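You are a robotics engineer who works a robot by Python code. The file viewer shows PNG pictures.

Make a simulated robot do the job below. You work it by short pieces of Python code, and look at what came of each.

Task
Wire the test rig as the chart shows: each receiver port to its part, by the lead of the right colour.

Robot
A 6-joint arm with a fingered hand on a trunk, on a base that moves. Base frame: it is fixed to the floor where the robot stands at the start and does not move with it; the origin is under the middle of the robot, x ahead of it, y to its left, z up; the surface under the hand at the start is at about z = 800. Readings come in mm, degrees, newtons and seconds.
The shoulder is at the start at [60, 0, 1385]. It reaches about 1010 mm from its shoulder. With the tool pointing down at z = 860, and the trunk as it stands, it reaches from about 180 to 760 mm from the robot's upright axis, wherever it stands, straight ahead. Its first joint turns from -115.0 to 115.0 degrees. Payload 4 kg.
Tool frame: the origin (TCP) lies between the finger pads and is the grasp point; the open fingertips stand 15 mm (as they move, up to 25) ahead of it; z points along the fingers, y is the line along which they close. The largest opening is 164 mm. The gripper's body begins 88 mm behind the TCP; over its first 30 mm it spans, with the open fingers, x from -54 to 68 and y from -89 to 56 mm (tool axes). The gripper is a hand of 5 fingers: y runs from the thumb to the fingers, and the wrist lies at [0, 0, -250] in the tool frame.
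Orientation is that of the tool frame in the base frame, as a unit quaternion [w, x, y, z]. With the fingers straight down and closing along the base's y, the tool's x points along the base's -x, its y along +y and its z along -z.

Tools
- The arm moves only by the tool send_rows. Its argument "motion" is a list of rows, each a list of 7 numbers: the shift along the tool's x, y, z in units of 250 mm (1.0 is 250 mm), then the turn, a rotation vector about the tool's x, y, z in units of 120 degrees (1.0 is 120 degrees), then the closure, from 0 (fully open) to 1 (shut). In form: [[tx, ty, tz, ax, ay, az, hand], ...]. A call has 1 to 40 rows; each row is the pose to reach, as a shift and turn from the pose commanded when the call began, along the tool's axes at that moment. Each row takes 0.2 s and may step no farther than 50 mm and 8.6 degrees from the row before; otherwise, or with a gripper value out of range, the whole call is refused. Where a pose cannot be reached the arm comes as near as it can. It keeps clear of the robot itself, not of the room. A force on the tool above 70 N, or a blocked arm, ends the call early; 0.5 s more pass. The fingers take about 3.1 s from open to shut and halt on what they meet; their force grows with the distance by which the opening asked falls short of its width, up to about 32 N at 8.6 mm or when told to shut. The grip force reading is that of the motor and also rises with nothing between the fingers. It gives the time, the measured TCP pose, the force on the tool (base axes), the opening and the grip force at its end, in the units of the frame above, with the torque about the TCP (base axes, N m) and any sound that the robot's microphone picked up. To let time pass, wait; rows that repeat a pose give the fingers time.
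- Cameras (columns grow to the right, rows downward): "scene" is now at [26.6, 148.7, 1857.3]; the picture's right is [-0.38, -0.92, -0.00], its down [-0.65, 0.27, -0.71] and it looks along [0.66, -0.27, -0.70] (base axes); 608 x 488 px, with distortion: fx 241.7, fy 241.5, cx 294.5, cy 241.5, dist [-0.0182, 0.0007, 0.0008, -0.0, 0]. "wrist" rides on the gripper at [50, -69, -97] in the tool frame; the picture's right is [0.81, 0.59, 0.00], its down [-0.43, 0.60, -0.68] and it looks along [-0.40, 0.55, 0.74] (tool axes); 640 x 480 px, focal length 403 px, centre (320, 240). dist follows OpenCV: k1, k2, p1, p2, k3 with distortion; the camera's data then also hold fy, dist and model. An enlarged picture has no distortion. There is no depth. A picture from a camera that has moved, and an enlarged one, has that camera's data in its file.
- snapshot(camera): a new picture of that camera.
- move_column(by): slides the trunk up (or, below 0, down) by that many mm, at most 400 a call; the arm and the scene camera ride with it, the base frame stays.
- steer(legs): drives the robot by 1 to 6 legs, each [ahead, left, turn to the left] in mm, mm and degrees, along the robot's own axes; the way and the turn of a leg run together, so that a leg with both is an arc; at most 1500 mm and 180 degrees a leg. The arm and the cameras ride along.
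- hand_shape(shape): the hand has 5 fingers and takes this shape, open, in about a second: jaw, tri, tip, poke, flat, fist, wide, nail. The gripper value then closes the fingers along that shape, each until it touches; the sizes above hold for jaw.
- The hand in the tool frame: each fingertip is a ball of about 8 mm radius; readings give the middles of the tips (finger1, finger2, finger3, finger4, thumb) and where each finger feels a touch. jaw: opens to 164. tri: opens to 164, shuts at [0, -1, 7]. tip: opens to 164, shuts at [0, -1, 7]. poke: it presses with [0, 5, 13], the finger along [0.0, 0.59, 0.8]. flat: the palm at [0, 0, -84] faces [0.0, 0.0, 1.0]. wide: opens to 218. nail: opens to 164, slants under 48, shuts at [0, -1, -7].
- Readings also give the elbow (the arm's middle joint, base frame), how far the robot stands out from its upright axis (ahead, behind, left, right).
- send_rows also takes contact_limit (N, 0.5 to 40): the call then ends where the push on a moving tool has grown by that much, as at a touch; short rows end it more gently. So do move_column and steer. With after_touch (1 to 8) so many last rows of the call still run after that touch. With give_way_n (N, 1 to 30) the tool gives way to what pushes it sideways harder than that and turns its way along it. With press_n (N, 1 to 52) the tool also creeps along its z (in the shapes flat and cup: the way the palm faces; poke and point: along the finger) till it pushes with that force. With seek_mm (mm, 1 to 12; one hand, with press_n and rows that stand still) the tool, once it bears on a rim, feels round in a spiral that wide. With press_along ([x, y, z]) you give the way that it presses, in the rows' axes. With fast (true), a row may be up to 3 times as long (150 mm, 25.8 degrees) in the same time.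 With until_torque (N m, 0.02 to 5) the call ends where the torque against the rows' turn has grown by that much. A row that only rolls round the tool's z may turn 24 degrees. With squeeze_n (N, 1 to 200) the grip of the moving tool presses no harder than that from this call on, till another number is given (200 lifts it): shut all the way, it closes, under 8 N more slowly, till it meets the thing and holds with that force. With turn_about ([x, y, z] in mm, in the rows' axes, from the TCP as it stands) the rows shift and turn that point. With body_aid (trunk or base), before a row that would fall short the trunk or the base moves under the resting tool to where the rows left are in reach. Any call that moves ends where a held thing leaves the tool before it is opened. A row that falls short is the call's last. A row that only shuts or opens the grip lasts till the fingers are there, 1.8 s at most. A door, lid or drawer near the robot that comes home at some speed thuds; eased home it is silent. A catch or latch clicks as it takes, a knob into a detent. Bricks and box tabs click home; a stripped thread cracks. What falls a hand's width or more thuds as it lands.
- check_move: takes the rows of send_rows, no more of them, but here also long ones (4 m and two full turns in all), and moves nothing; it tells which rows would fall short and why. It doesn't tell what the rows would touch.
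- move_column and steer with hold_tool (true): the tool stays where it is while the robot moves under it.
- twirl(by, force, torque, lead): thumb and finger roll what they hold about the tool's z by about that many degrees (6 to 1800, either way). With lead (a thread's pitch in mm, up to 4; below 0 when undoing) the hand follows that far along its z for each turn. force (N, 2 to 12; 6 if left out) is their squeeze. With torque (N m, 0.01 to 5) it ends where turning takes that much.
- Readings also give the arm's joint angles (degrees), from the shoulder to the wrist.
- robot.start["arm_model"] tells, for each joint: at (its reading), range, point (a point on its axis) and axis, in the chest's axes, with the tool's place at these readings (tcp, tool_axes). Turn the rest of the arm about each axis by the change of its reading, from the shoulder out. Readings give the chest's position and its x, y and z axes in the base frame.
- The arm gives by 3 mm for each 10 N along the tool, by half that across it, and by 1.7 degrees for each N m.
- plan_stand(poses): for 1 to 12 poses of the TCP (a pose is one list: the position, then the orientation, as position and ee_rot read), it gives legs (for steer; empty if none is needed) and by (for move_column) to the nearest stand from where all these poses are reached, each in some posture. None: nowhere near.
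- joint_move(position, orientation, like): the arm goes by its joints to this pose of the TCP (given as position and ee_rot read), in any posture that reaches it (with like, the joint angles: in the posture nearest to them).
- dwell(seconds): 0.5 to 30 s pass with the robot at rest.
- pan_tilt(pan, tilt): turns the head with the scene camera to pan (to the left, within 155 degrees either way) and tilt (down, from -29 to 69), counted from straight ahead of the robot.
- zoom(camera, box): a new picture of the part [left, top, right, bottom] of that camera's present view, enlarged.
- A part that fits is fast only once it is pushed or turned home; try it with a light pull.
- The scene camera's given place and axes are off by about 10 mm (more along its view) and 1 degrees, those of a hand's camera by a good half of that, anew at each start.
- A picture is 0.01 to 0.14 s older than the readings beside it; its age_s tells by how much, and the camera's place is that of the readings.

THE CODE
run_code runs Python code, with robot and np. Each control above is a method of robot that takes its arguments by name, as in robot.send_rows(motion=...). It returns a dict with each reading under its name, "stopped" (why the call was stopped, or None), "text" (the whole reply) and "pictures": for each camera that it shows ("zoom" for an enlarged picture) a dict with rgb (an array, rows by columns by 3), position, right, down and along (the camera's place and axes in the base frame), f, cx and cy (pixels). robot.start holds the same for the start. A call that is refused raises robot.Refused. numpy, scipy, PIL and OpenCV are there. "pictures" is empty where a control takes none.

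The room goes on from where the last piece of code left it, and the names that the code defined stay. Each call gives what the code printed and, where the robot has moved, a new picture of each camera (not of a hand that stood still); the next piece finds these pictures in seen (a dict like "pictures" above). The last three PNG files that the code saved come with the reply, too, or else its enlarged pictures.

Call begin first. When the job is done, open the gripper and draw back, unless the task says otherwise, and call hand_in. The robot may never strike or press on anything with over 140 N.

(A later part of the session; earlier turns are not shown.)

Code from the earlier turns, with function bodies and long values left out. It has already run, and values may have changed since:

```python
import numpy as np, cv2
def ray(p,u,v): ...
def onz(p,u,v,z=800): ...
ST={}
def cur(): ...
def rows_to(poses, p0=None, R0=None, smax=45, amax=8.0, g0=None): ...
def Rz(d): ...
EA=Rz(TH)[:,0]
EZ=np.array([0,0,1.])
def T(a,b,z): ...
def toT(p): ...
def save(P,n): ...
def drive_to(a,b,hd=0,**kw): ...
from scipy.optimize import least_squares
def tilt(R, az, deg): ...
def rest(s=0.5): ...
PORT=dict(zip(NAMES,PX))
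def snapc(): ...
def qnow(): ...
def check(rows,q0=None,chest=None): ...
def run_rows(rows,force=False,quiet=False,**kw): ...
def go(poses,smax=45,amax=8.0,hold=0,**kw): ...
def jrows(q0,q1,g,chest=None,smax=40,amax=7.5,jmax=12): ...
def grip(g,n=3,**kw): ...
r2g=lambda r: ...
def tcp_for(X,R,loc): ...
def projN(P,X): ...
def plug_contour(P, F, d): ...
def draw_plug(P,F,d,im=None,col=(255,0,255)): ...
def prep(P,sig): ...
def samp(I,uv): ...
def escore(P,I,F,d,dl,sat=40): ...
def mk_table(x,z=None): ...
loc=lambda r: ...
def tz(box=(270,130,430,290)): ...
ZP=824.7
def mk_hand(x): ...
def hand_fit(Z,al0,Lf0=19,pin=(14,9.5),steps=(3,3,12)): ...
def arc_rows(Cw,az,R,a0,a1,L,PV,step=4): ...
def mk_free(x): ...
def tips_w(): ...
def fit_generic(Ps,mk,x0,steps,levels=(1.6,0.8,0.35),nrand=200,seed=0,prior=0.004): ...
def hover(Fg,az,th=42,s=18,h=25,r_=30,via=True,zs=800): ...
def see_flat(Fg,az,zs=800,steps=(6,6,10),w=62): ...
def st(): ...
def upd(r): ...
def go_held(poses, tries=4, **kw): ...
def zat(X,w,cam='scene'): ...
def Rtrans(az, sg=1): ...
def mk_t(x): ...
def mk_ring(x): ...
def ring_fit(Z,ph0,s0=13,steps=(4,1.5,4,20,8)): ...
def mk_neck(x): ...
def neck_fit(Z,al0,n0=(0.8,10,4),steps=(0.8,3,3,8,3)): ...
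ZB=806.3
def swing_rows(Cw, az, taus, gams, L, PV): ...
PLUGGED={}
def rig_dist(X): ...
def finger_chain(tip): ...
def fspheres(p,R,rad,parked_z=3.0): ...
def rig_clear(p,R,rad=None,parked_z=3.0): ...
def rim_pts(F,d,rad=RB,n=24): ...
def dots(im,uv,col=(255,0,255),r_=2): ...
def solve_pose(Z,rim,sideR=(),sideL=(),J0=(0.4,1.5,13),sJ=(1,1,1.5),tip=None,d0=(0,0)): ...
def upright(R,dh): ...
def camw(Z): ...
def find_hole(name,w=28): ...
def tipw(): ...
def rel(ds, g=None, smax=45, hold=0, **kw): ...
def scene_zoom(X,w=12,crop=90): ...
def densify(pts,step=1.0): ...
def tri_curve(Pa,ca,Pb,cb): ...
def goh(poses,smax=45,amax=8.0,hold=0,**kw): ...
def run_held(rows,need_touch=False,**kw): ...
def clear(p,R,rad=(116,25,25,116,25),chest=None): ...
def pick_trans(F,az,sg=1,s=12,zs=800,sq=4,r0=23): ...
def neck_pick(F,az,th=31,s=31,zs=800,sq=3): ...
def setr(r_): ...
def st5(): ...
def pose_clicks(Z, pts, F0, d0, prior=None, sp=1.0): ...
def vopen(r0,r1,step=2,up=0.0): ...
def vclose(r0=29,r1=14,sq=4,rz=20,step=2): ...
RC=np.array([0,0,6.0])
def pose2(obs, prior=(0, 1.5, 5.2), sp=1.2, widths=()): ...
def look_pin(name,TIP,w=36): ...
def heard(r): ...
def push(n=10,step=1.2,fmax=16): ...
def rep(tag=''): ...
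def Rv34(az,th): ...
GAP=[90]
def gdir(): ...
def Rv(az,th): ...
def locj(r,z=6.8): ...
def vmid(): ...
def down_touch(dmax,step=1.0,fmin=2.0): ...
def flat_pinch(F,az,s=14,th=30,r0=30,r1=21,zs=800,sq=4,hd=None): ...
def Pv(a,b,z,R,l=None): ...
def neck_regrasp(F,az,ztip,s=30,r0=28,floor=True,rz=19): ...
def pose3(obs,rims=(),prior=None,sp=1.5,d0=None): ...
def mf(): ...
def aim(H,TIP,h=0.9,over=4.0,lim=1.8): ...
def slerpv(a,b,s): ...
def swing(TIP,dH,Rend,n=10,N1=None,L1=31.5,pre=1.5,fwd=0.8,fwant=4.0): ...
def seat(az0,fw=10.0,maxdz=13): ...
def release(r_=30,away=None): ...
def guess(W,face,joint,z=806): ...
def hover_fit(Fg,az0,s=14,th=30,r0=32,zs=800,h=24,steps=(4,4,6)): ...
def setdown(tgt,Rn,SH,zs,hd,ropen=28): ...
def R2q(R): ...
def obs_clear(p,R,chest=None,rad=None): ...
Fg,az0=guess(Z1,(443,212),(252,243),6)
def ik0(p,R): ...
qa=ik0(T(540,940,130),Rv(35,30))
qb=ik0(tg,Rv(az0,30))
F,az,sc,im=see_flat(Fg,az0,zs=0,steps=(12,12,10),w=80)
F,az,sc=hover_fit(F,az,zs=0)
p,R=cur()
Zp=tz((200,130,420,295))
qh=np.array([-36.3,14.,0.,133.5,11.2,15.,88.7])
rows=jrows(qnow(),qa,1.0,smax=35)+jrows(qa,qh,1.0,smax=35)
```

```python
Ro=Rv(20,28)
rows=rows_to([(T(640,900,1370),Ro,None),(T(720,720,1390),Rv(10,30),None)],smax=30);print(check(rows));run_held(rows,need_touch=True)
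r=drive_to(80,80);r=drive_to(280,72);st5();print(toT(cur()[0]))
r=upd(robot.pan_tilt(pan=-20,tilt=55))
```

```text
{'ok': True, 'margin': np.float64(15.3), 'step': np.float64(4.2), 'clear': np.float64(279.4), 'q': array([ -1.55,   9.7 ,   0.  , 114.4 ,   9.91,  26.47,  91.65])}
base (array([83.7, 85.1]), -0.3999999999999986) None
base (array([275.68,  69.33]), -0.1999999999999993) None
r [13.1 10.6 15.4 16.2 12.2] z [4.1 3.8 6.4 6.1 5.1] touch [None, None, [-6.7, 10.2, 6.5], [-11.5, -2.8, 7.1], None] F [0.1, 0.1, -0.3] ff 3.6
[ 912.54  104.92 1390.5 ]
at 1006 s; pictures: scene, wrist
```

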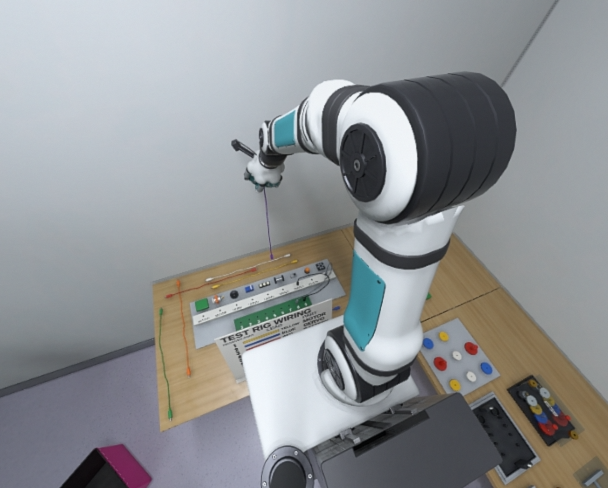

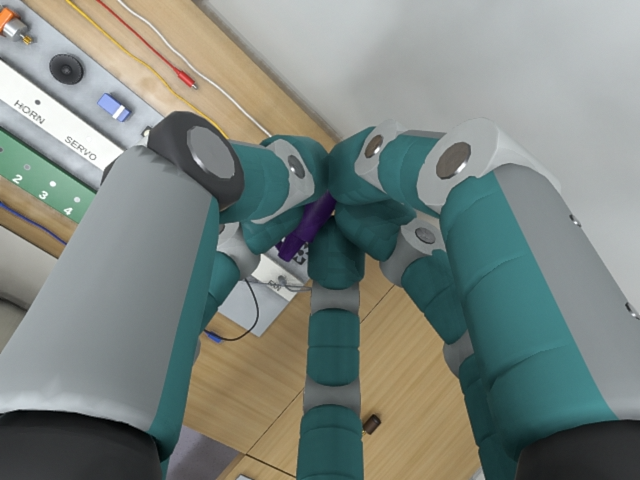

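```python
LJ=locj(15.5,6)
Ro=tilt(Rv(60,0),-45,18)
goh([Pv(860,-150,1380,Rv(10,25)),Pv(760,-400,1330,Ro),Pv(740,-480,1290,Ro)],smax=25,hold=4)
r=upd(robot.move_column(by=-80));print(r['stopped'])
goh([Pv(730,-420,1215,Ro)],smax=20)
r=upd(robot.move_column(by=-146));print(r['stopped'],ST['chest position'])
goh([Pv(690,-310,900,Rv(75,30)),Pv(660,-275,828,Rv(70,30)),Pv(645,-215,826,Rv(55,32))],smax=20,hold=2);rest();st5();print(vmid())
Zp=tz((200,130,420,295));save(Zp,'a.png')
```

```text
None
None [284.4, -31.1, 1235.6]
r [13.1 10.6 16.4 16.9 12.2] z [4.1 3.8 6.2 5.9 5.1] touch [None, None, [-7.1, 9.9, 6.9], [-12.1, -2.7, 7.4], None] F [-0.24, -0.19, 0.09] ff 4.1
[ 644.24 -216.42  826.24]
at 1026 s; pictures: scene, wrist, a.png
```

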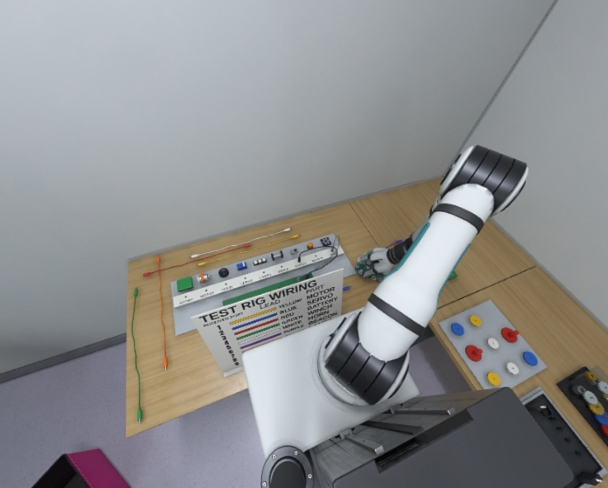

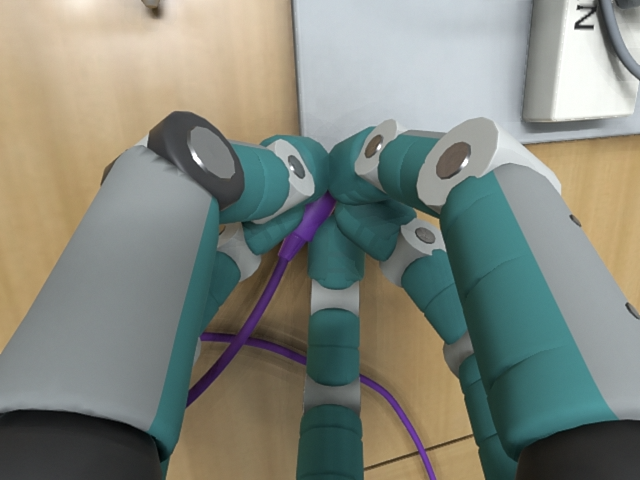

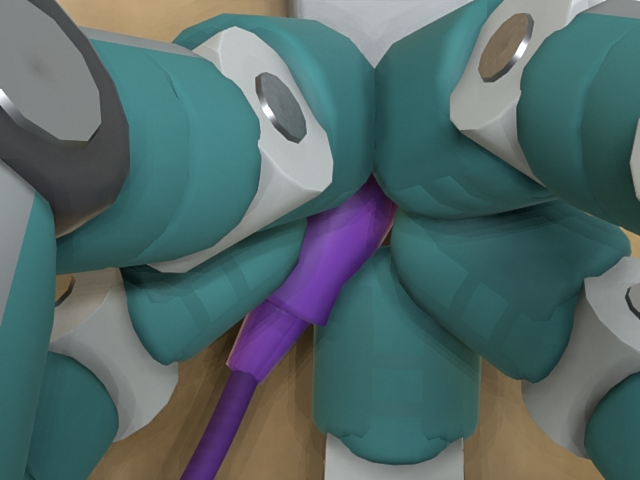

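```python
Fh,dh,e=pose_clicks(Zp,[(-24,(287,308)),(-34,(243,371))],[0,0,12],-gdir()*0.87+[0,0,.5],prior=locj(15,6.8),sp=0.7);print(Fh,dh,e);SH=Fh-24*dh
W=snapc();e1=np.array([toT(onz(W,u,v,ZB)) for u,v in ((294,10),(299,130))]);e2=np.array([toT(onz(W,u,v,ZB)) for u,v in ((530,143),(635,136))]);print(e1,e2)
apex=T(e1[1,0],e2[0,1],ZB)
F,az,sc=setdown(apex+Rz(48)@EA*3.0+EZ*6,Rv(48,37),SH,ZB,48)
```

```text
[ 5.38 -1.56 12.35] [ 0.89 -0.32  0.31] 0.46524768030019953
[[ 648.15 -147.33  806.3 ]
 [ 647.4  -186.64  806.3 ]] [[ 753.78 -198.19  806.3 ]
 [ 817.57 -198.95  806.3 ]]
down 6.0 [ 652.06 -190.47  816.16]
r [13.1 10.6 14.4 15.9 12.2] z [4.1 3.8 4.9 6.4 5.1] touch [None, None, [-6.0, 9.9, 6.0], [-11.3, -3.7, 7.1], None] F [1.4, 0.4, 2.3] ff 3.7
None
r [29.3 28.5 28.2 27.8 27.4] z [6.4 7.3 8.2 6.2 7.1] touch None F [-0.41, -0.19, 0.22] ff 0.1
fit [ 667.64 -176.59  812.3 ] 37.7 0.57 [ 653.6  -192.66  815.23]
at 1037 s; pictures: scene, wrist, a.png
```

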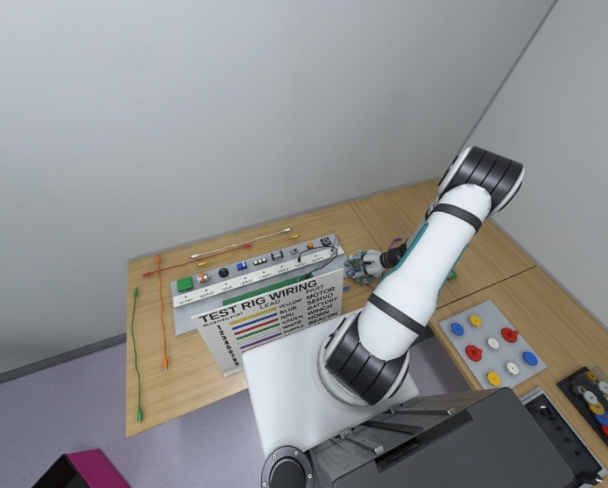

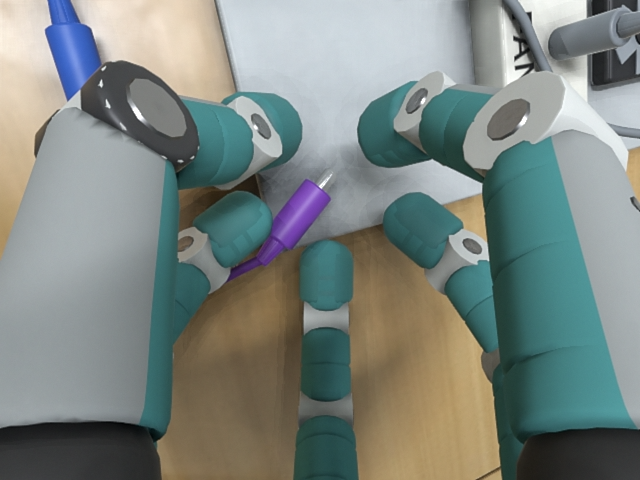

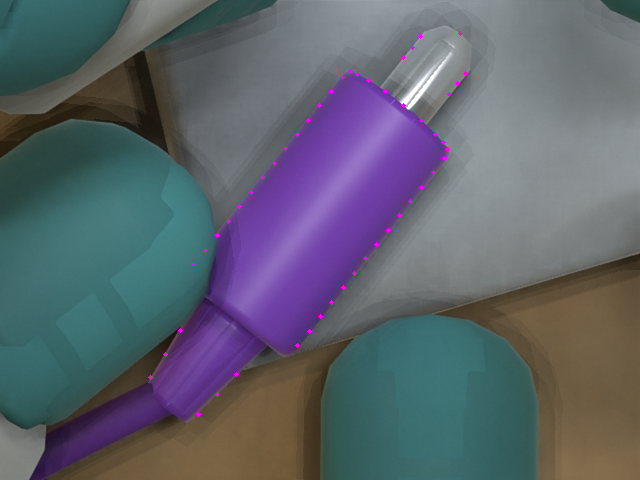

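```python
p,R=cur();Rn=Rv(28,37);Xn=F-Rz(az)@EA*32;Xn[2]=817.5
go([(tcp_for(Xn,Rn,locj(28)),Rn,None)],smax=5,amax=5,hold=2);rest()
F,az,sc,im=see_flat(F,az,zs=ZB,steps=(3,3,8),w=80);print(toT(F),az,sc)
im=neck_regrasp(F,az,808,s=32);save(im,'a.png');save(tz((230,90,430,290)),'b.png')
```

```text
[ 668.94 -175.51  812.3 ] 36.90421467187791 0.5648078279694213
down 4.0 [ 643.53 -195.25  807.7 ]
r [29.3 28.5 28.3 26.9 27.4] z [6.4 7.3 6.2 7.  7.1] touch [None, None, [-23.0, 24.4, 11.4], [-32.5, -5.6, 12.1], None] F [-1.1, 0.2, 2.0] ff 0.0
at [ 643.53 -195.25  807.7 ] want [ 643.36 -194.73  812.3 ]
None
r [14.7 12.1 15.2 13.7 11.8] z [6.2 3.2 5.6 5.3 6. ] touch [[11.9, -7.3, 15.0], [1.7, 6.4, 6.5], [-8.6, 7.4, 8.9], [-8.8, -0.7, 5.3], [-1.9, -6.1, 8.2]] F [-0.9, -0.6, 3.5] ff 4.1
at 1046 s; pictures: scene, wrist, a.png, b.png
```

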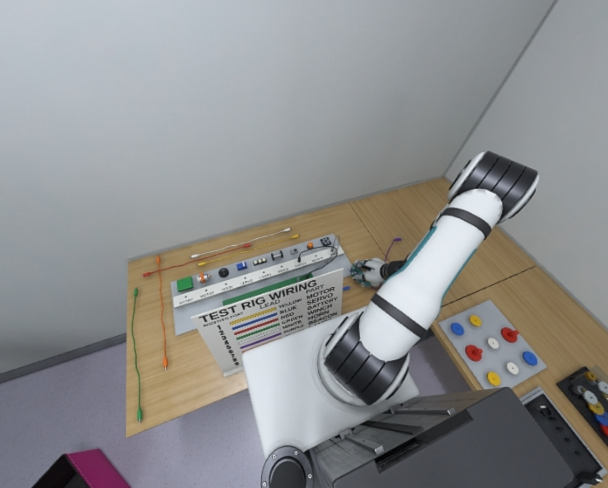

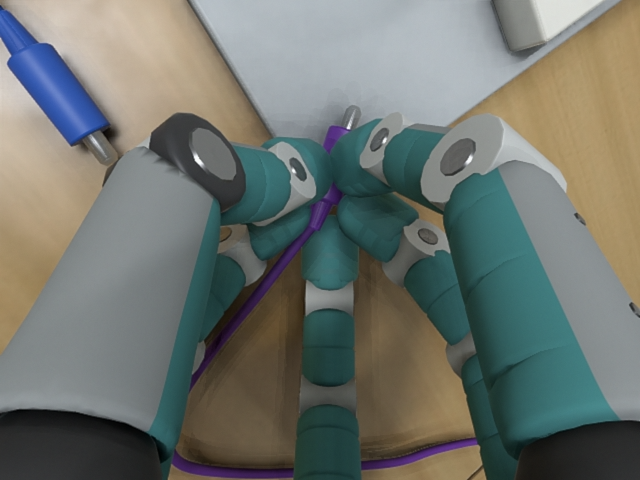

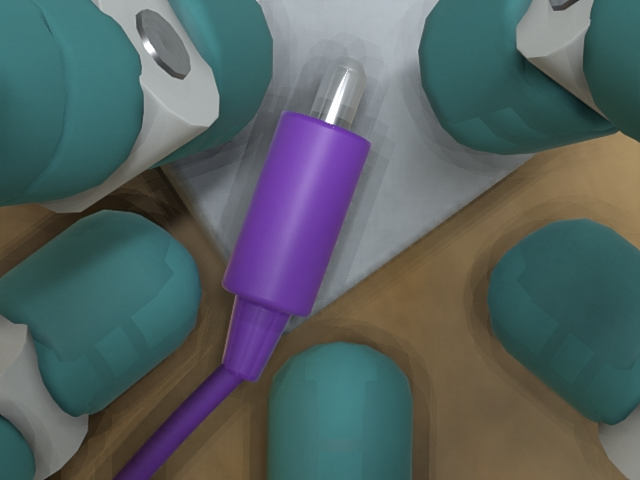

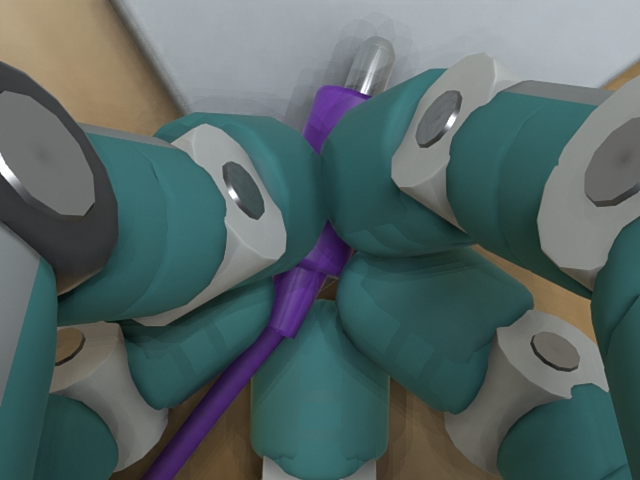

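```python
p,R=cur();hdg=45;Ru=Rv(hdg,-12);hd=Rz(hdg)@EA
Xr=PORT['BEACON']+EZ*62-hd*8
goh([(p+[0,0,20],R,None),(tcp_for(T(660,-215,950),Rv(35,15),RC),Rv(35,15),None),(tcp_for(Xr+EZ*70,Ru,RC),Ru,None),(tcp_for(Xr,Ru,RC),Ru,None)],smax=30,amax=6,hold=2);rest();st5();print(ST['joint angles'])
Za=tz((280,85,390,167));Zb=tz((280,175,380,250));save(Za,'a.png');save(Zb,'b.png')
```

```text
r [12.2 10.4 14.2 12.9 12.3] z [5.1 4.5 5.7 6.5 5.8] touch [None, None, [-4.7, 7.1, 4.8], [-7.1, -2.1, 4.4], None] F [0.22, -0.05, -0.13] ff 2.3
[12.6, 40.7, 0.0, 111.8, -18.0, 35.3, 65.9]
at 1051 s; pictures: scene, wrist, a.png, b.png
```

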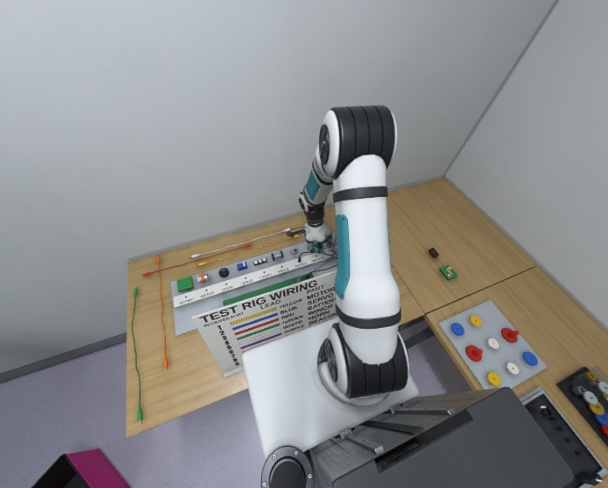

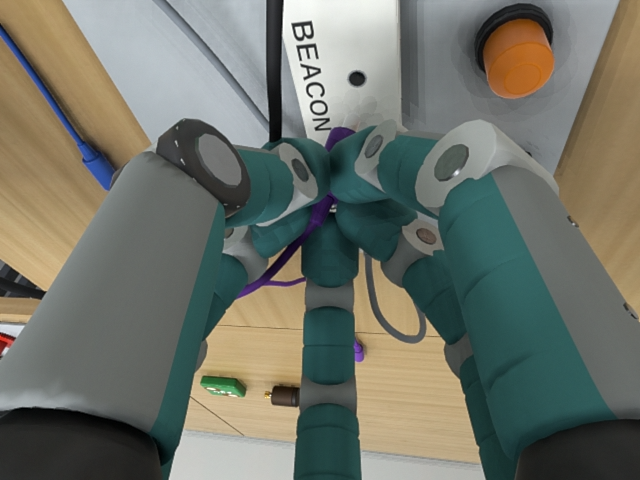

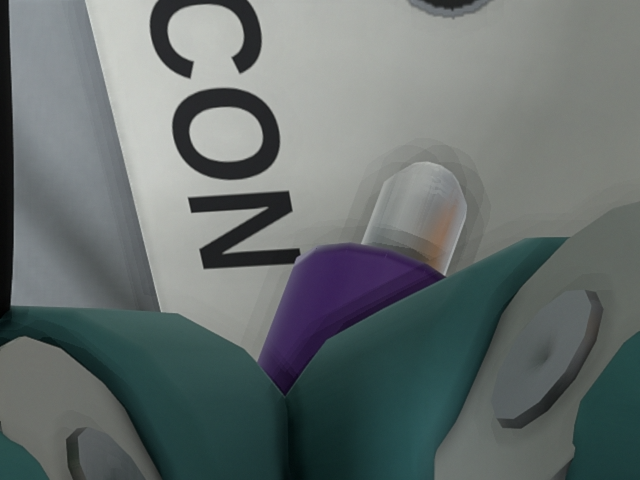

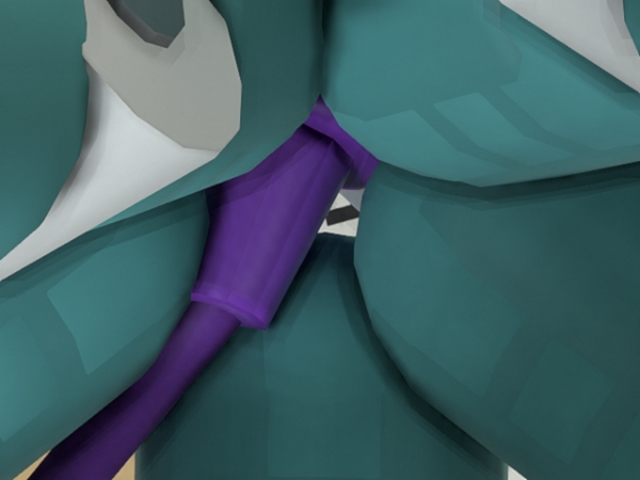

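```python
F,d=pose3([(Za,6.9,(423,205)),(Zb,-34,(231,312))],prior=gdir()*5.5+[0,0,5.5])
for i in range(3):
    grip(1.0,n=3,squeeze_n=9);st5();save(tz((265,85,400,260)),'abc'[i]+'.png')
print(ST['t'])
```

```text
F [12.04 -3.95 29.84] d [ 0.54 -0.22  0.81] tilt 35.8 tip [15.78 -5.47 35.43] J [-6.39  3.53  2.26] res 0.54
r [12.2  9.9 12.6 12.  11.3] z [5.1 4.8 6.1 5.2 5.2] touch [None, None, [-3.1, 6.8, 5.4], [-7.4, -3.5, 4.8], None] F [0.01, -0.12, -0.03] ff 6.7
r [12.2  9.9 12.6 12.  11.3] z [5.1 4.8 6.1 5.2 5.2] touch [None, None, [-3.4, 6.7, 5.1], [-6.6, -4.6, 5.4], None] F [0.02, -0.3, -0.04] ff 6.4
r [12.2  9.9 12.6 12.  11.3] z [5.1 4.8 6.1 5.2 5.2] touch [None, None, [-2.9, 6.2, 4.6], [-6.4, -4.2, 4.3], None] F [-0.09, 0.15, -0.02] ff 5.9
1057.8
at 1058 s; pictures: scene, wrist, a.png, b.png, c.png
```

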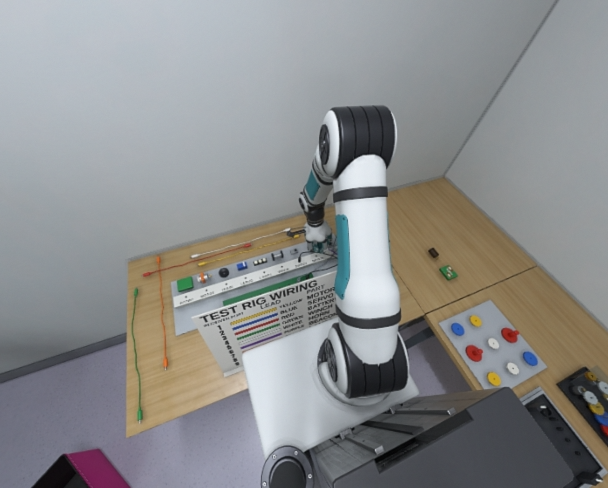

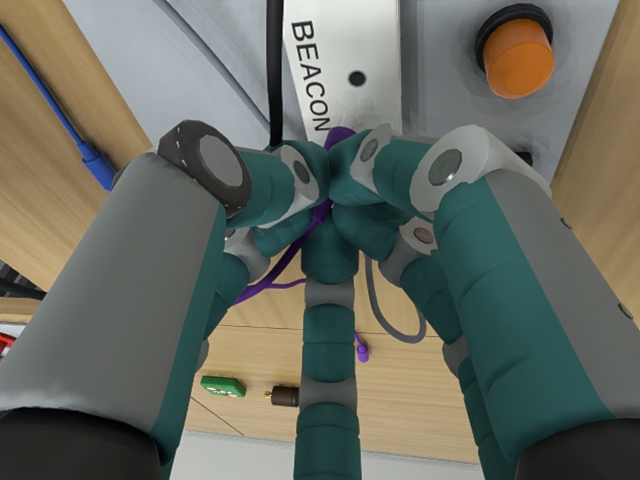

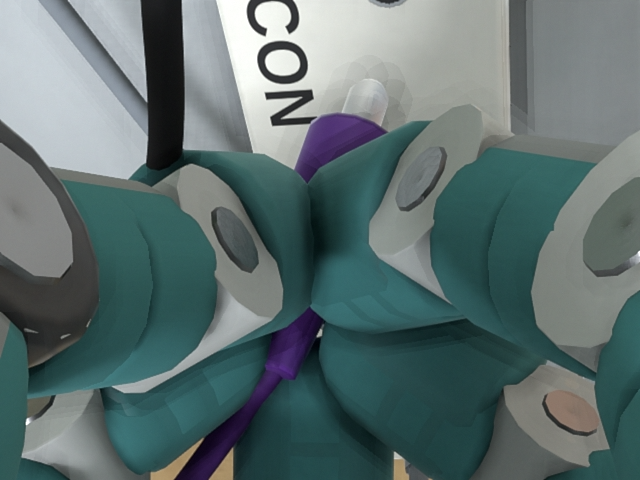

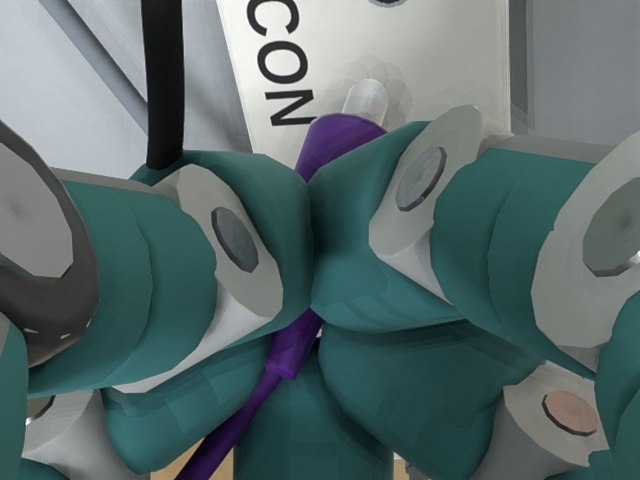

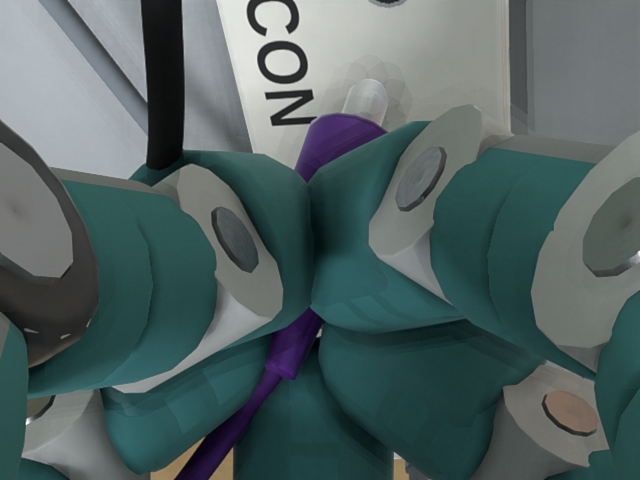

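```python
TIP=F+6.9*d;dH=d.copy();H,im=find_hole('BEACON')
p,R=cur();rel([H+EZ*10-(p+R@TIP)],smax=8,hold=2);rest()
Z,W,H=look_pin('BEACON',TIP);st5()
```

```text
hole BEACON [ 2.53 -0.41  3.26] 0.65
hole [ 1.2  -0.34] 0.5 tip px [317.62 311.19]
r [12.2  9.9 12.6 12.  11.3] z [5.1 4.8 6.1 5.2 5.2] touch [None, None, [-3.0, 7.0, 4.4], [-6.1, -4.9, 5.0], None] F [0.27, 0.35, -0.2] ff 6.2
at 1060 s; pictures: scene, wrist, a.png
```

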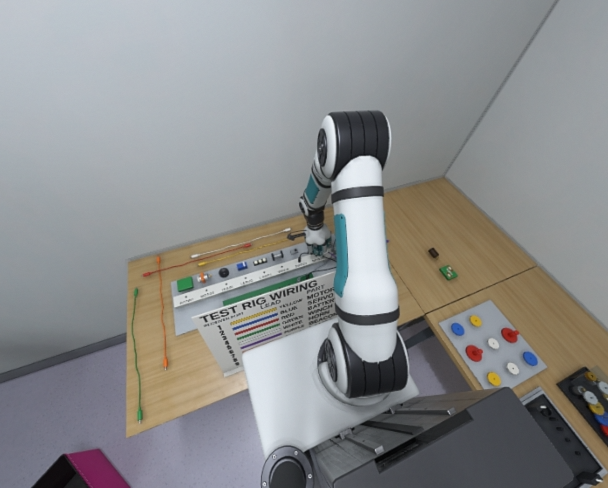

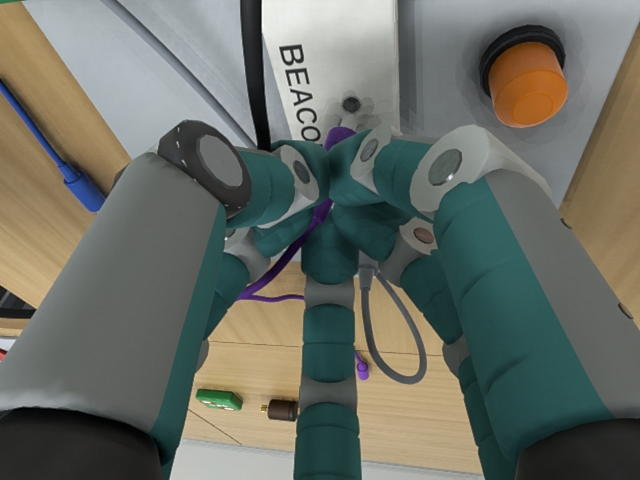

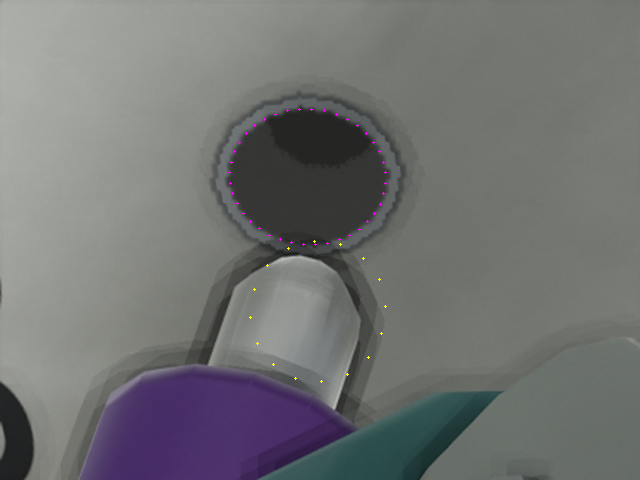

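```python
def retip(Z,uv,TIP):
    o,r_=ray(Z,uv[0]+.5,uv[1]+.5);r_=r_/np.linalg.norm(r_);return o+r_*np.linalg.norm(TIP-o)
Jt=F-34*d;TIP=retip(Z,(293,321),TIP);dH=(TIP-Jt)/np.linalg.norm(TIP-Jt)
aim(H,TIP);Z,W,H2=look_pin('BEACON',TIP)
swing(TIP,dH,Rv(hdg,-4),n=8,L1=(TIP[2]-5.5)/dH[2]-0.5);st5()
save(tz((285,100,385,175)),'b.png');Zb=tz((280,175,380,250));save(Zb,'c.png')
```

```text
t [-0.24  0.11 -8.64] los 37.0
along -0.8 [-0.3   0.09  1.77]
hole [ 0.92 -2.17] 0.44 tip px [319.6 312.1]
L0 36.4 N0 [-4.31  2.62  5.5 ]
1 [ 0.2 -0.6  0. ] 1.0 [] 
2 [-0.1 -1.4  2.8] 1.3 [] 
3 [-1.2  0.4  3.7] 1.4 [] 
4 [-0.6 -0.5  3.8] 1.5 [] 
5 [-0.8 -0.4  4.1] 1.5 [] 
6 [-0.8 -0.5  3. ] 1.7 [] 
7 [ 0.5 -0.4  1.7] 2.4 [] stopped in row 2: the held thing left th
8 [-0.3  1.   2.2] 2.9 [] 
r [12.1 10.4 15.4 15.9  8.9] z [11.7 11.1  7.8  7.3  8.5] touch [None, None, [-6.8, 6.6, 8.5], [-9.0, -2.4, 8.9], None] F [0.1, 1.0, 2.2] ff 0.0
at 1072 s; pictures: scene, wrist, a.png, b.png, c.png
```

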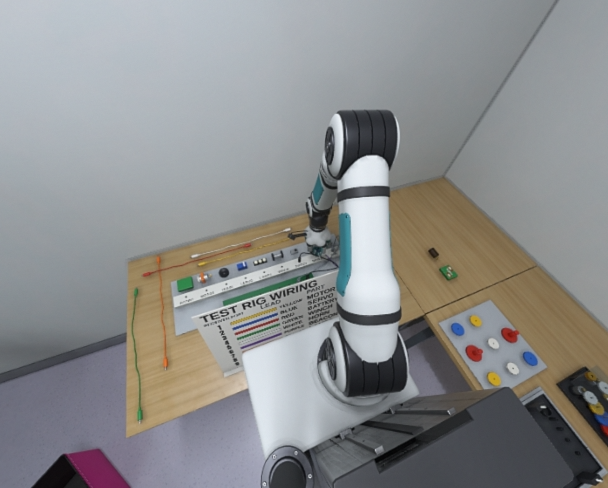

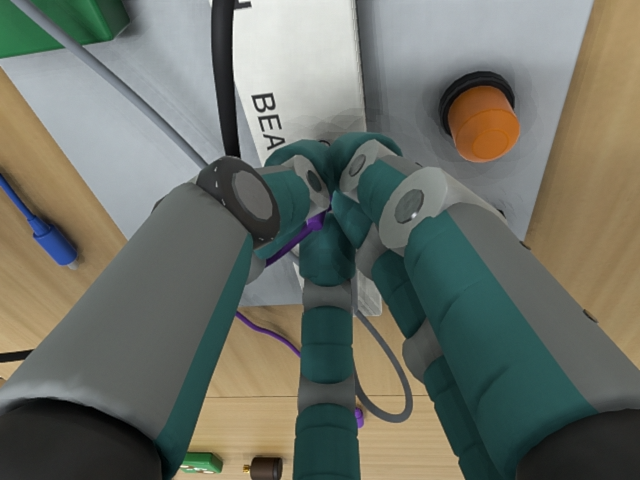

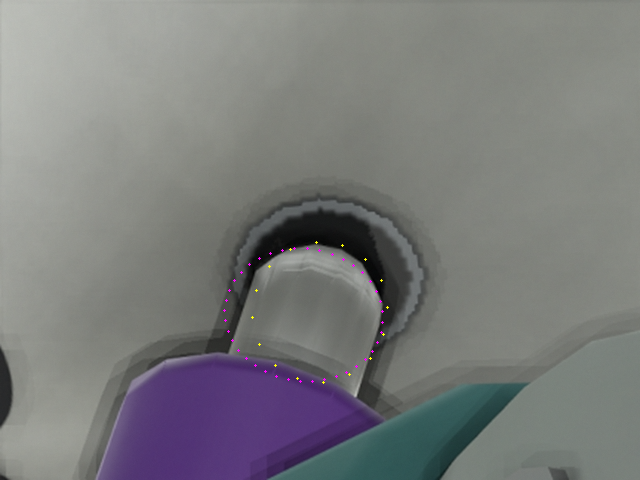

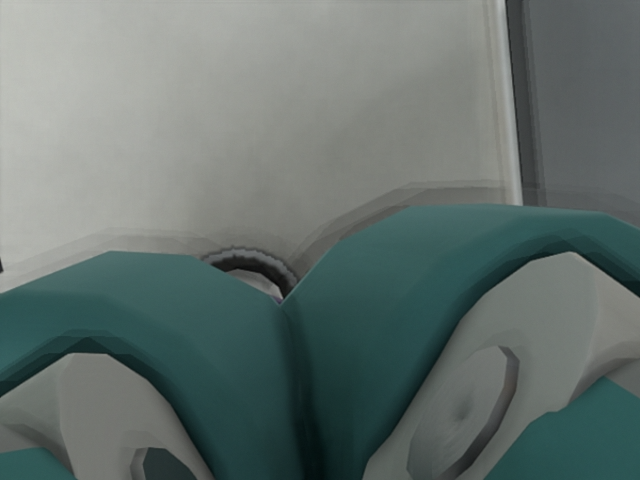

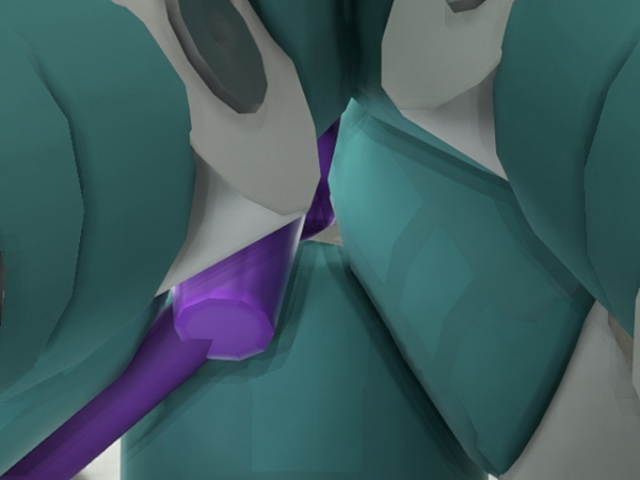

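```python
def hole_from(Z,pts,name):
    W=camw(Z);P=np.array([toT(onz(W,u,v,ZP)) for u,v in pts]);c=toT(PORT[name])
    s=least_squares(lambda x:np.r_[np.hypot(P[:,0]-x[0],P[:,1]-x[1])-3.26,0.01*(x-c[:2])],toT(onz(W,pts[len(pts)//2][0],pts[len(pts)//2][1]+40,ZP))[:2]);return T(*s.x,ZP)
def lean(Zb,uv,H,hf=7.0):
    J=onz(camw(Zb),*uv,ZP+hf+34);e=(J-H)*[1,1,0];print('joint off',toT(e),'deg',np.degrees(np.arctan(np.linalg.norm(e)/43)).round(1));return e
Zh=tz((285,100,385,175));Hh=hole_from(Zh,[(208,265),(224,258),(245,256),(268,262),(287,277)],'BEACON');print(toT(Hh))
e=lean(Zb,(225,328),Hh);grip(1.0,n=2,squeeze_n=9);st5();rep()
```

```text
[772.84 -65.9  824.7 ]
joint off [-0.81 -2.84  0.  ] deg 3.9
r [ 9.3  7.8 13.5 14.1  6.5] z [11.4 10.6  5.7  5.7  7.9] touch [None, [2.0, 5.2, 10.5], [-6.2, 5.5, 6.8], [-8.8, -1.7, 7.5], None] F [0.59, 0.05, 0.69] ff 6.9
 [775.6 -64.1 858.6] [0.5 0.3 0.7] []
at 1073 s; pictures: scene, wrist, 1191_zoom.png
```

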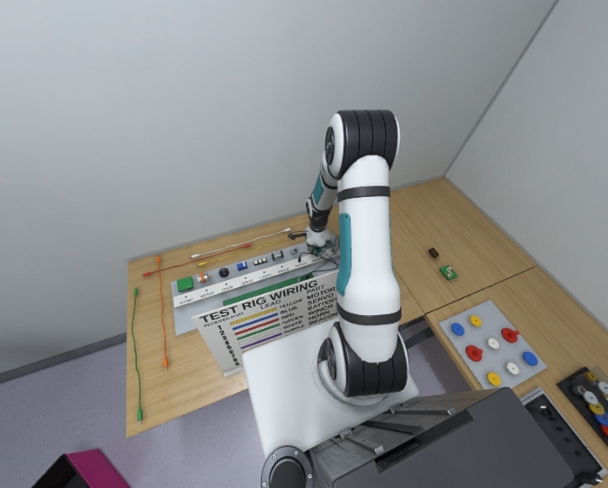

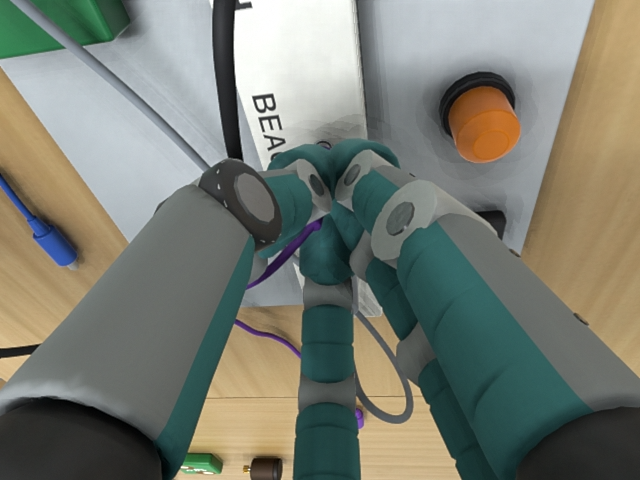

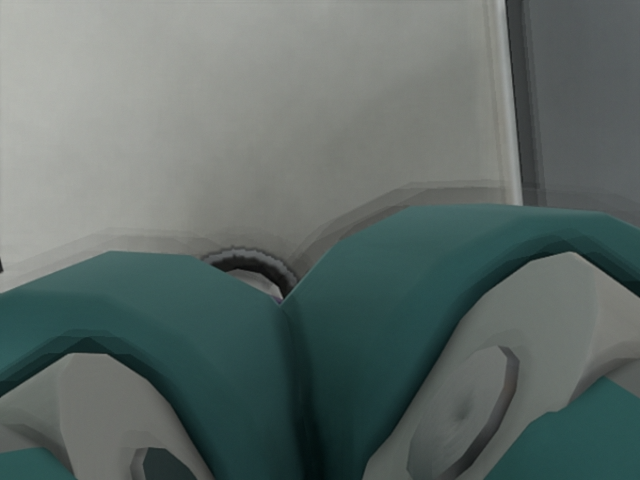

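```python
rel([-e*0.75-EZ*1.5],smax=1.5,hold=1);rep()
ok=seat(45,fw=10,maxdz=18);st5();save(tz((270,110,390,260)),'b.png')
```

```text
[776.4 -61.9 858.7] [0.9 0.9 3.7] []
(0, 0) 4.4 [1.4 1.1 9.6] False
(1.6, 45) 5.8 [1.8 0.9 6.9] True
seated [-0.9  2.  11.2] [778.51 -61.74 851.42]
r [ 9.3  8.8 13.2 14.1  6.5] z [11.4 10.5  5.5  6.   7.9] touch [None, [0.5, 4.9, 11.4], [-6.2, 6.9, 9.0], [-10.3, -1.8, 8.8], [-0.2, -4.7, 10.5]] F [-0.1, 2.2, 11.2] ff 8.7
at 1079 s; pictures: scene, wrist, b.png
```

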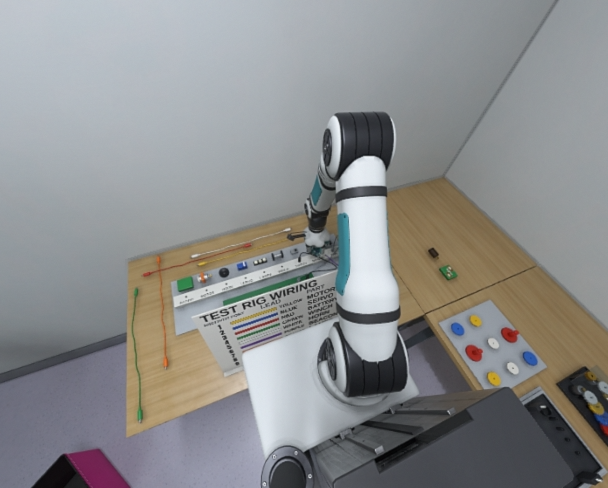

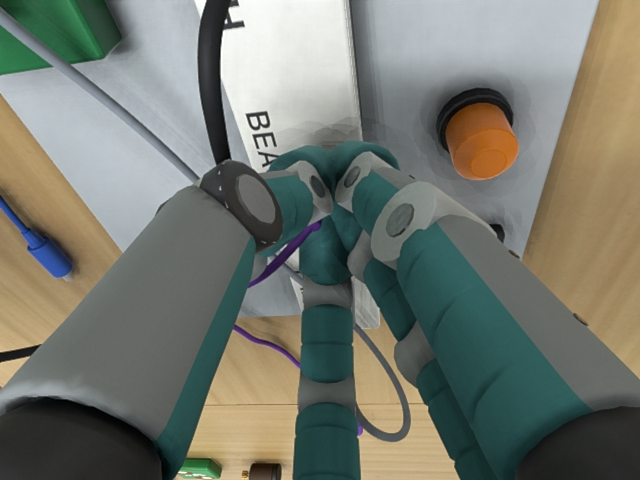

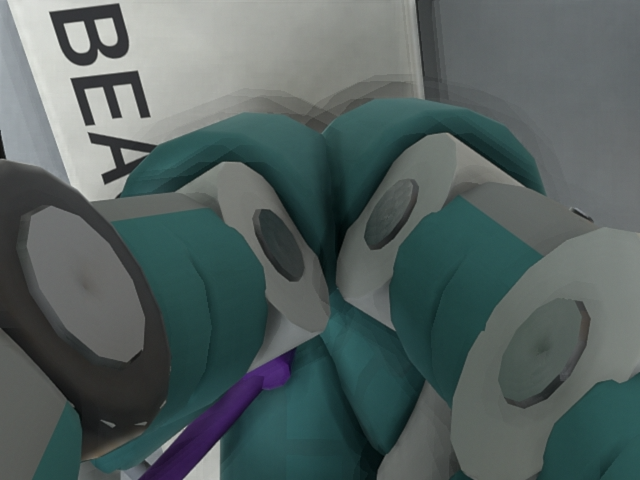

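```python
PLUGGED['BEACON']='purple'
rel([EZ*3],hold=1);release(26)
save(zat(PORT['BEACON']+EZ*15,90,'wrist'),'a.png')
GAP[0]=90;setr(40)
poses=[(T(760,-150,1020),Rv(150,0),r2g(40)),(T(750,-280,1000),Rv(210,10),None),(T(745,-370,950),Rv(268,25),None)]
rows=rows_to(poses,smax=35);print(check(rows));run_rows(rows+[rows[-1]]*2);rest()
```

```text
r [26.  25.8 27.1 26.3 27. ] z [7.1 7.5 6.4 6.  7.3] touch None F [0.46, -0.14, -0.03] ff 0.1
r [26.  25.8 27.1 26.3 26.7] z [7.1 7.5 6.4 6.  6.7] touch None F [0.06, 0.3, 0.55] ff 0.1
{'ok': True, 'margin': np.float64(30.0), 'step': np.float64(10.5), 'clear': np.float64(140.7), 'q': array([ 39.3 ,  40.73,   0.  , 102.55, -44.91,  28.34, -88.74])}
at 1092 s; pictures: scene, wrist, a.png
```

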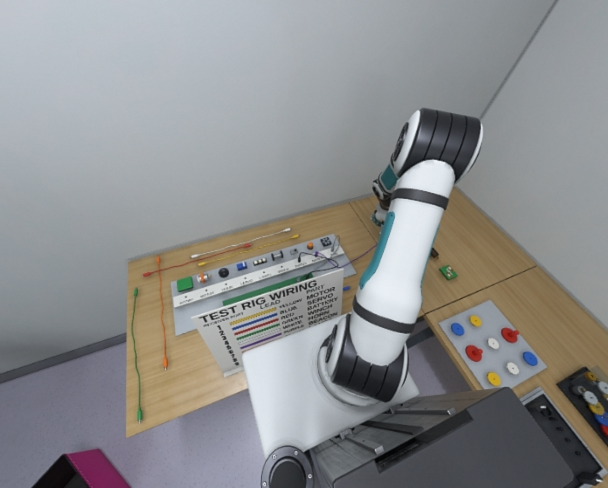

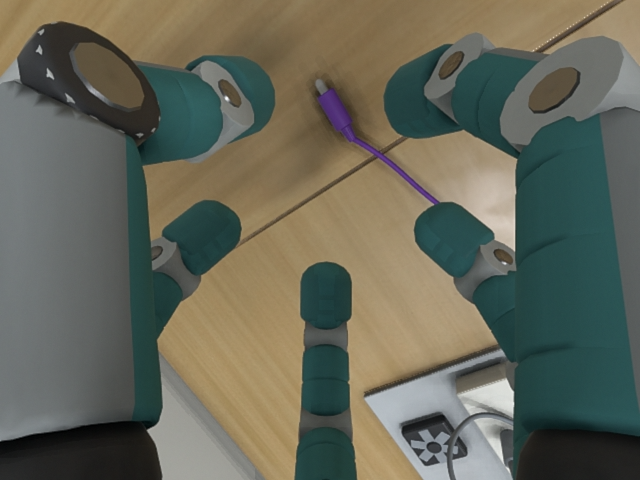

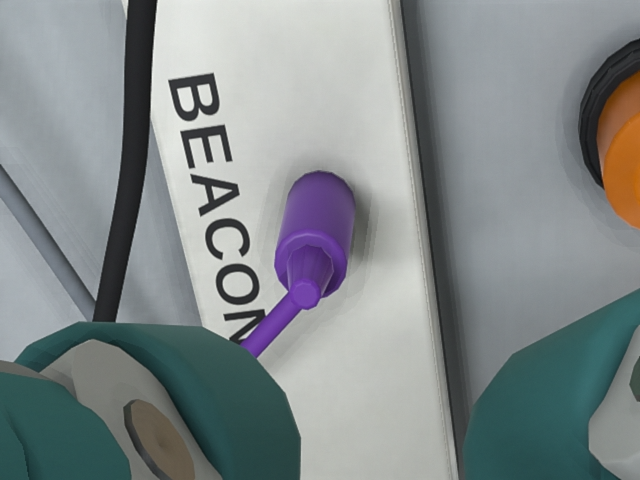

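```python
Fg,az0=guess(snapc(),(325,94),(353,138));print(toT(Fg),az0)
F,az,sc=hover_fit(Fg,az0,steps=(6,6,10))
if sc>0.3:
    Rp=flat_pinch(F,az,s=17,th=30,r0=29);print(vmid(),ST['joint angles']);Zp=tz((230,130,450,295));save(Zp,'b.png')
```

```text
[ 758.36 -411.19  806.  ] -89.9758901705159
fit [ 758.37 -411.24  806.  ] -91.8 0.53
rig [17.47  1.26  1.26 17.47 27.49]
err [ 0.39 -1.54]
down 4.0 [ 758.11 -393.89  809.39]
r [28.2 28.3 28.  29.5 28.9] z [5.8 6.2 5.9 6.1 6.5] touch [None, [12.7, 24.7, 15.9], [-12.2, 24.8, 15.7], None, None] F [-0.6, -0.8, 1.7] ff 0.0
None
r [11.4 17.3 16.2 12.1 13.3] z [4.  4.9 6.8 4.6 4.8] touch [None, [7.2, 12.5, 6.9], [-6.6, 10.5, 7.5], None, None] F [0.2, -0.4, 0.8] ff 3.7
[ 758.88 -398.62  810.55] [39.5, 60.2, 0.0, 91.3, -70.0, 24.8, -63.8]
at 1107 s; pictures: scene, wrist, a.png, b.png
```

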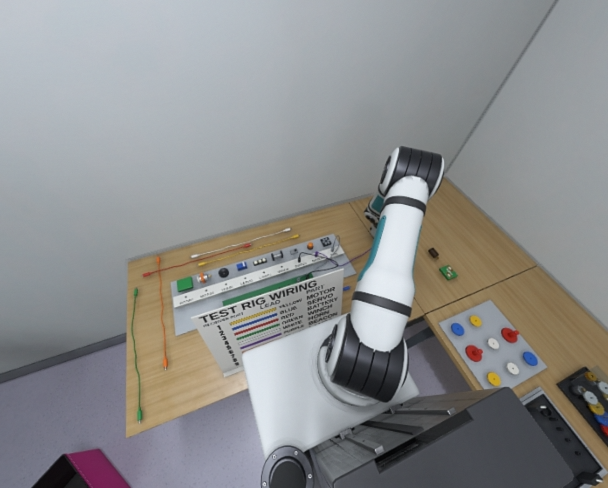

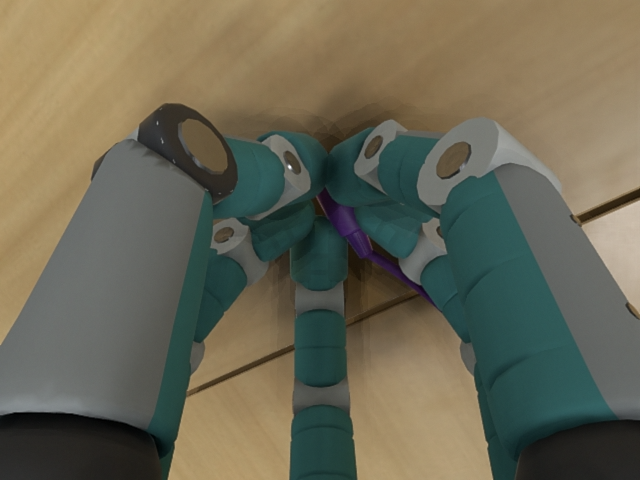

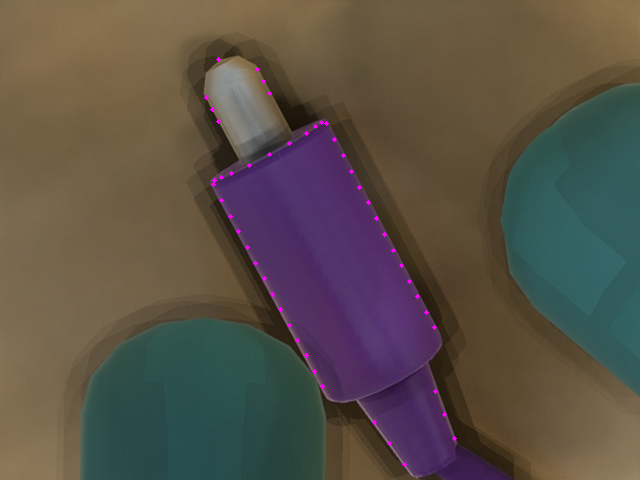

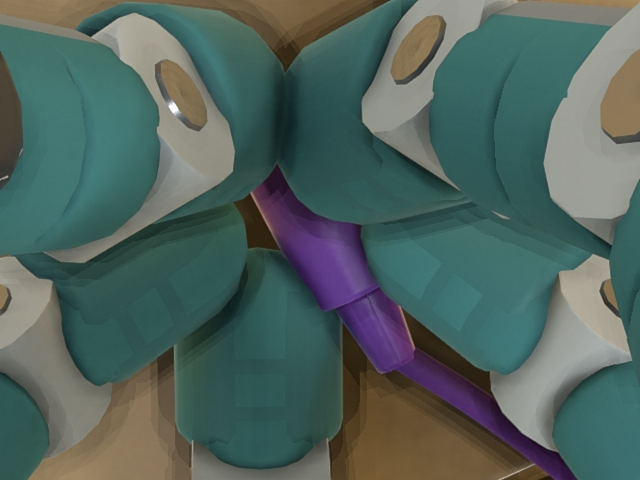

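```python
LJ=locj(16.5,6);setr(15)
poses=[Pv(755,-375,870,Rv(268,28)),Pv(760,-240,1030,Rv(255,15)),Pv(790,-70,1070,Rv(230,5)),Pv(825,90,990,Rv(195,12)),Pv(805,168,885,Rv(178,24)),Pv(735,172,852,Rv(178,26))]
rows=rows_to(poses,smax=25);print(check(rows));run_held(rows+[rows[-1]]*2,need_touch=True);rest();st5()
Zp=tz((230,130,450,295));save(Zp,'b.png');save(zat(T(750,50,850),60),'a.png')
```

```text
{'ok': True, 'margin': np.float64(21.2), 'step': np.float64(7.4), 'clear': np.float64(83.4), 'q': array([-11.  ,  49.8 ,   0.  , 103.94,   7.15,  51.82,   7.33])}
r [11.  16.4 14.6 11.3 13. ] z [3.7 6.  6.5 3.8 4.9] touch [None, [6.8, 10.3, 6.8], [-6.5, 9.4, 6.9], None, None] F [0.03, 0.27, 0.06] ff 3.9
at 1118 s; pictures: scene, wrist, b.png, a.png
```

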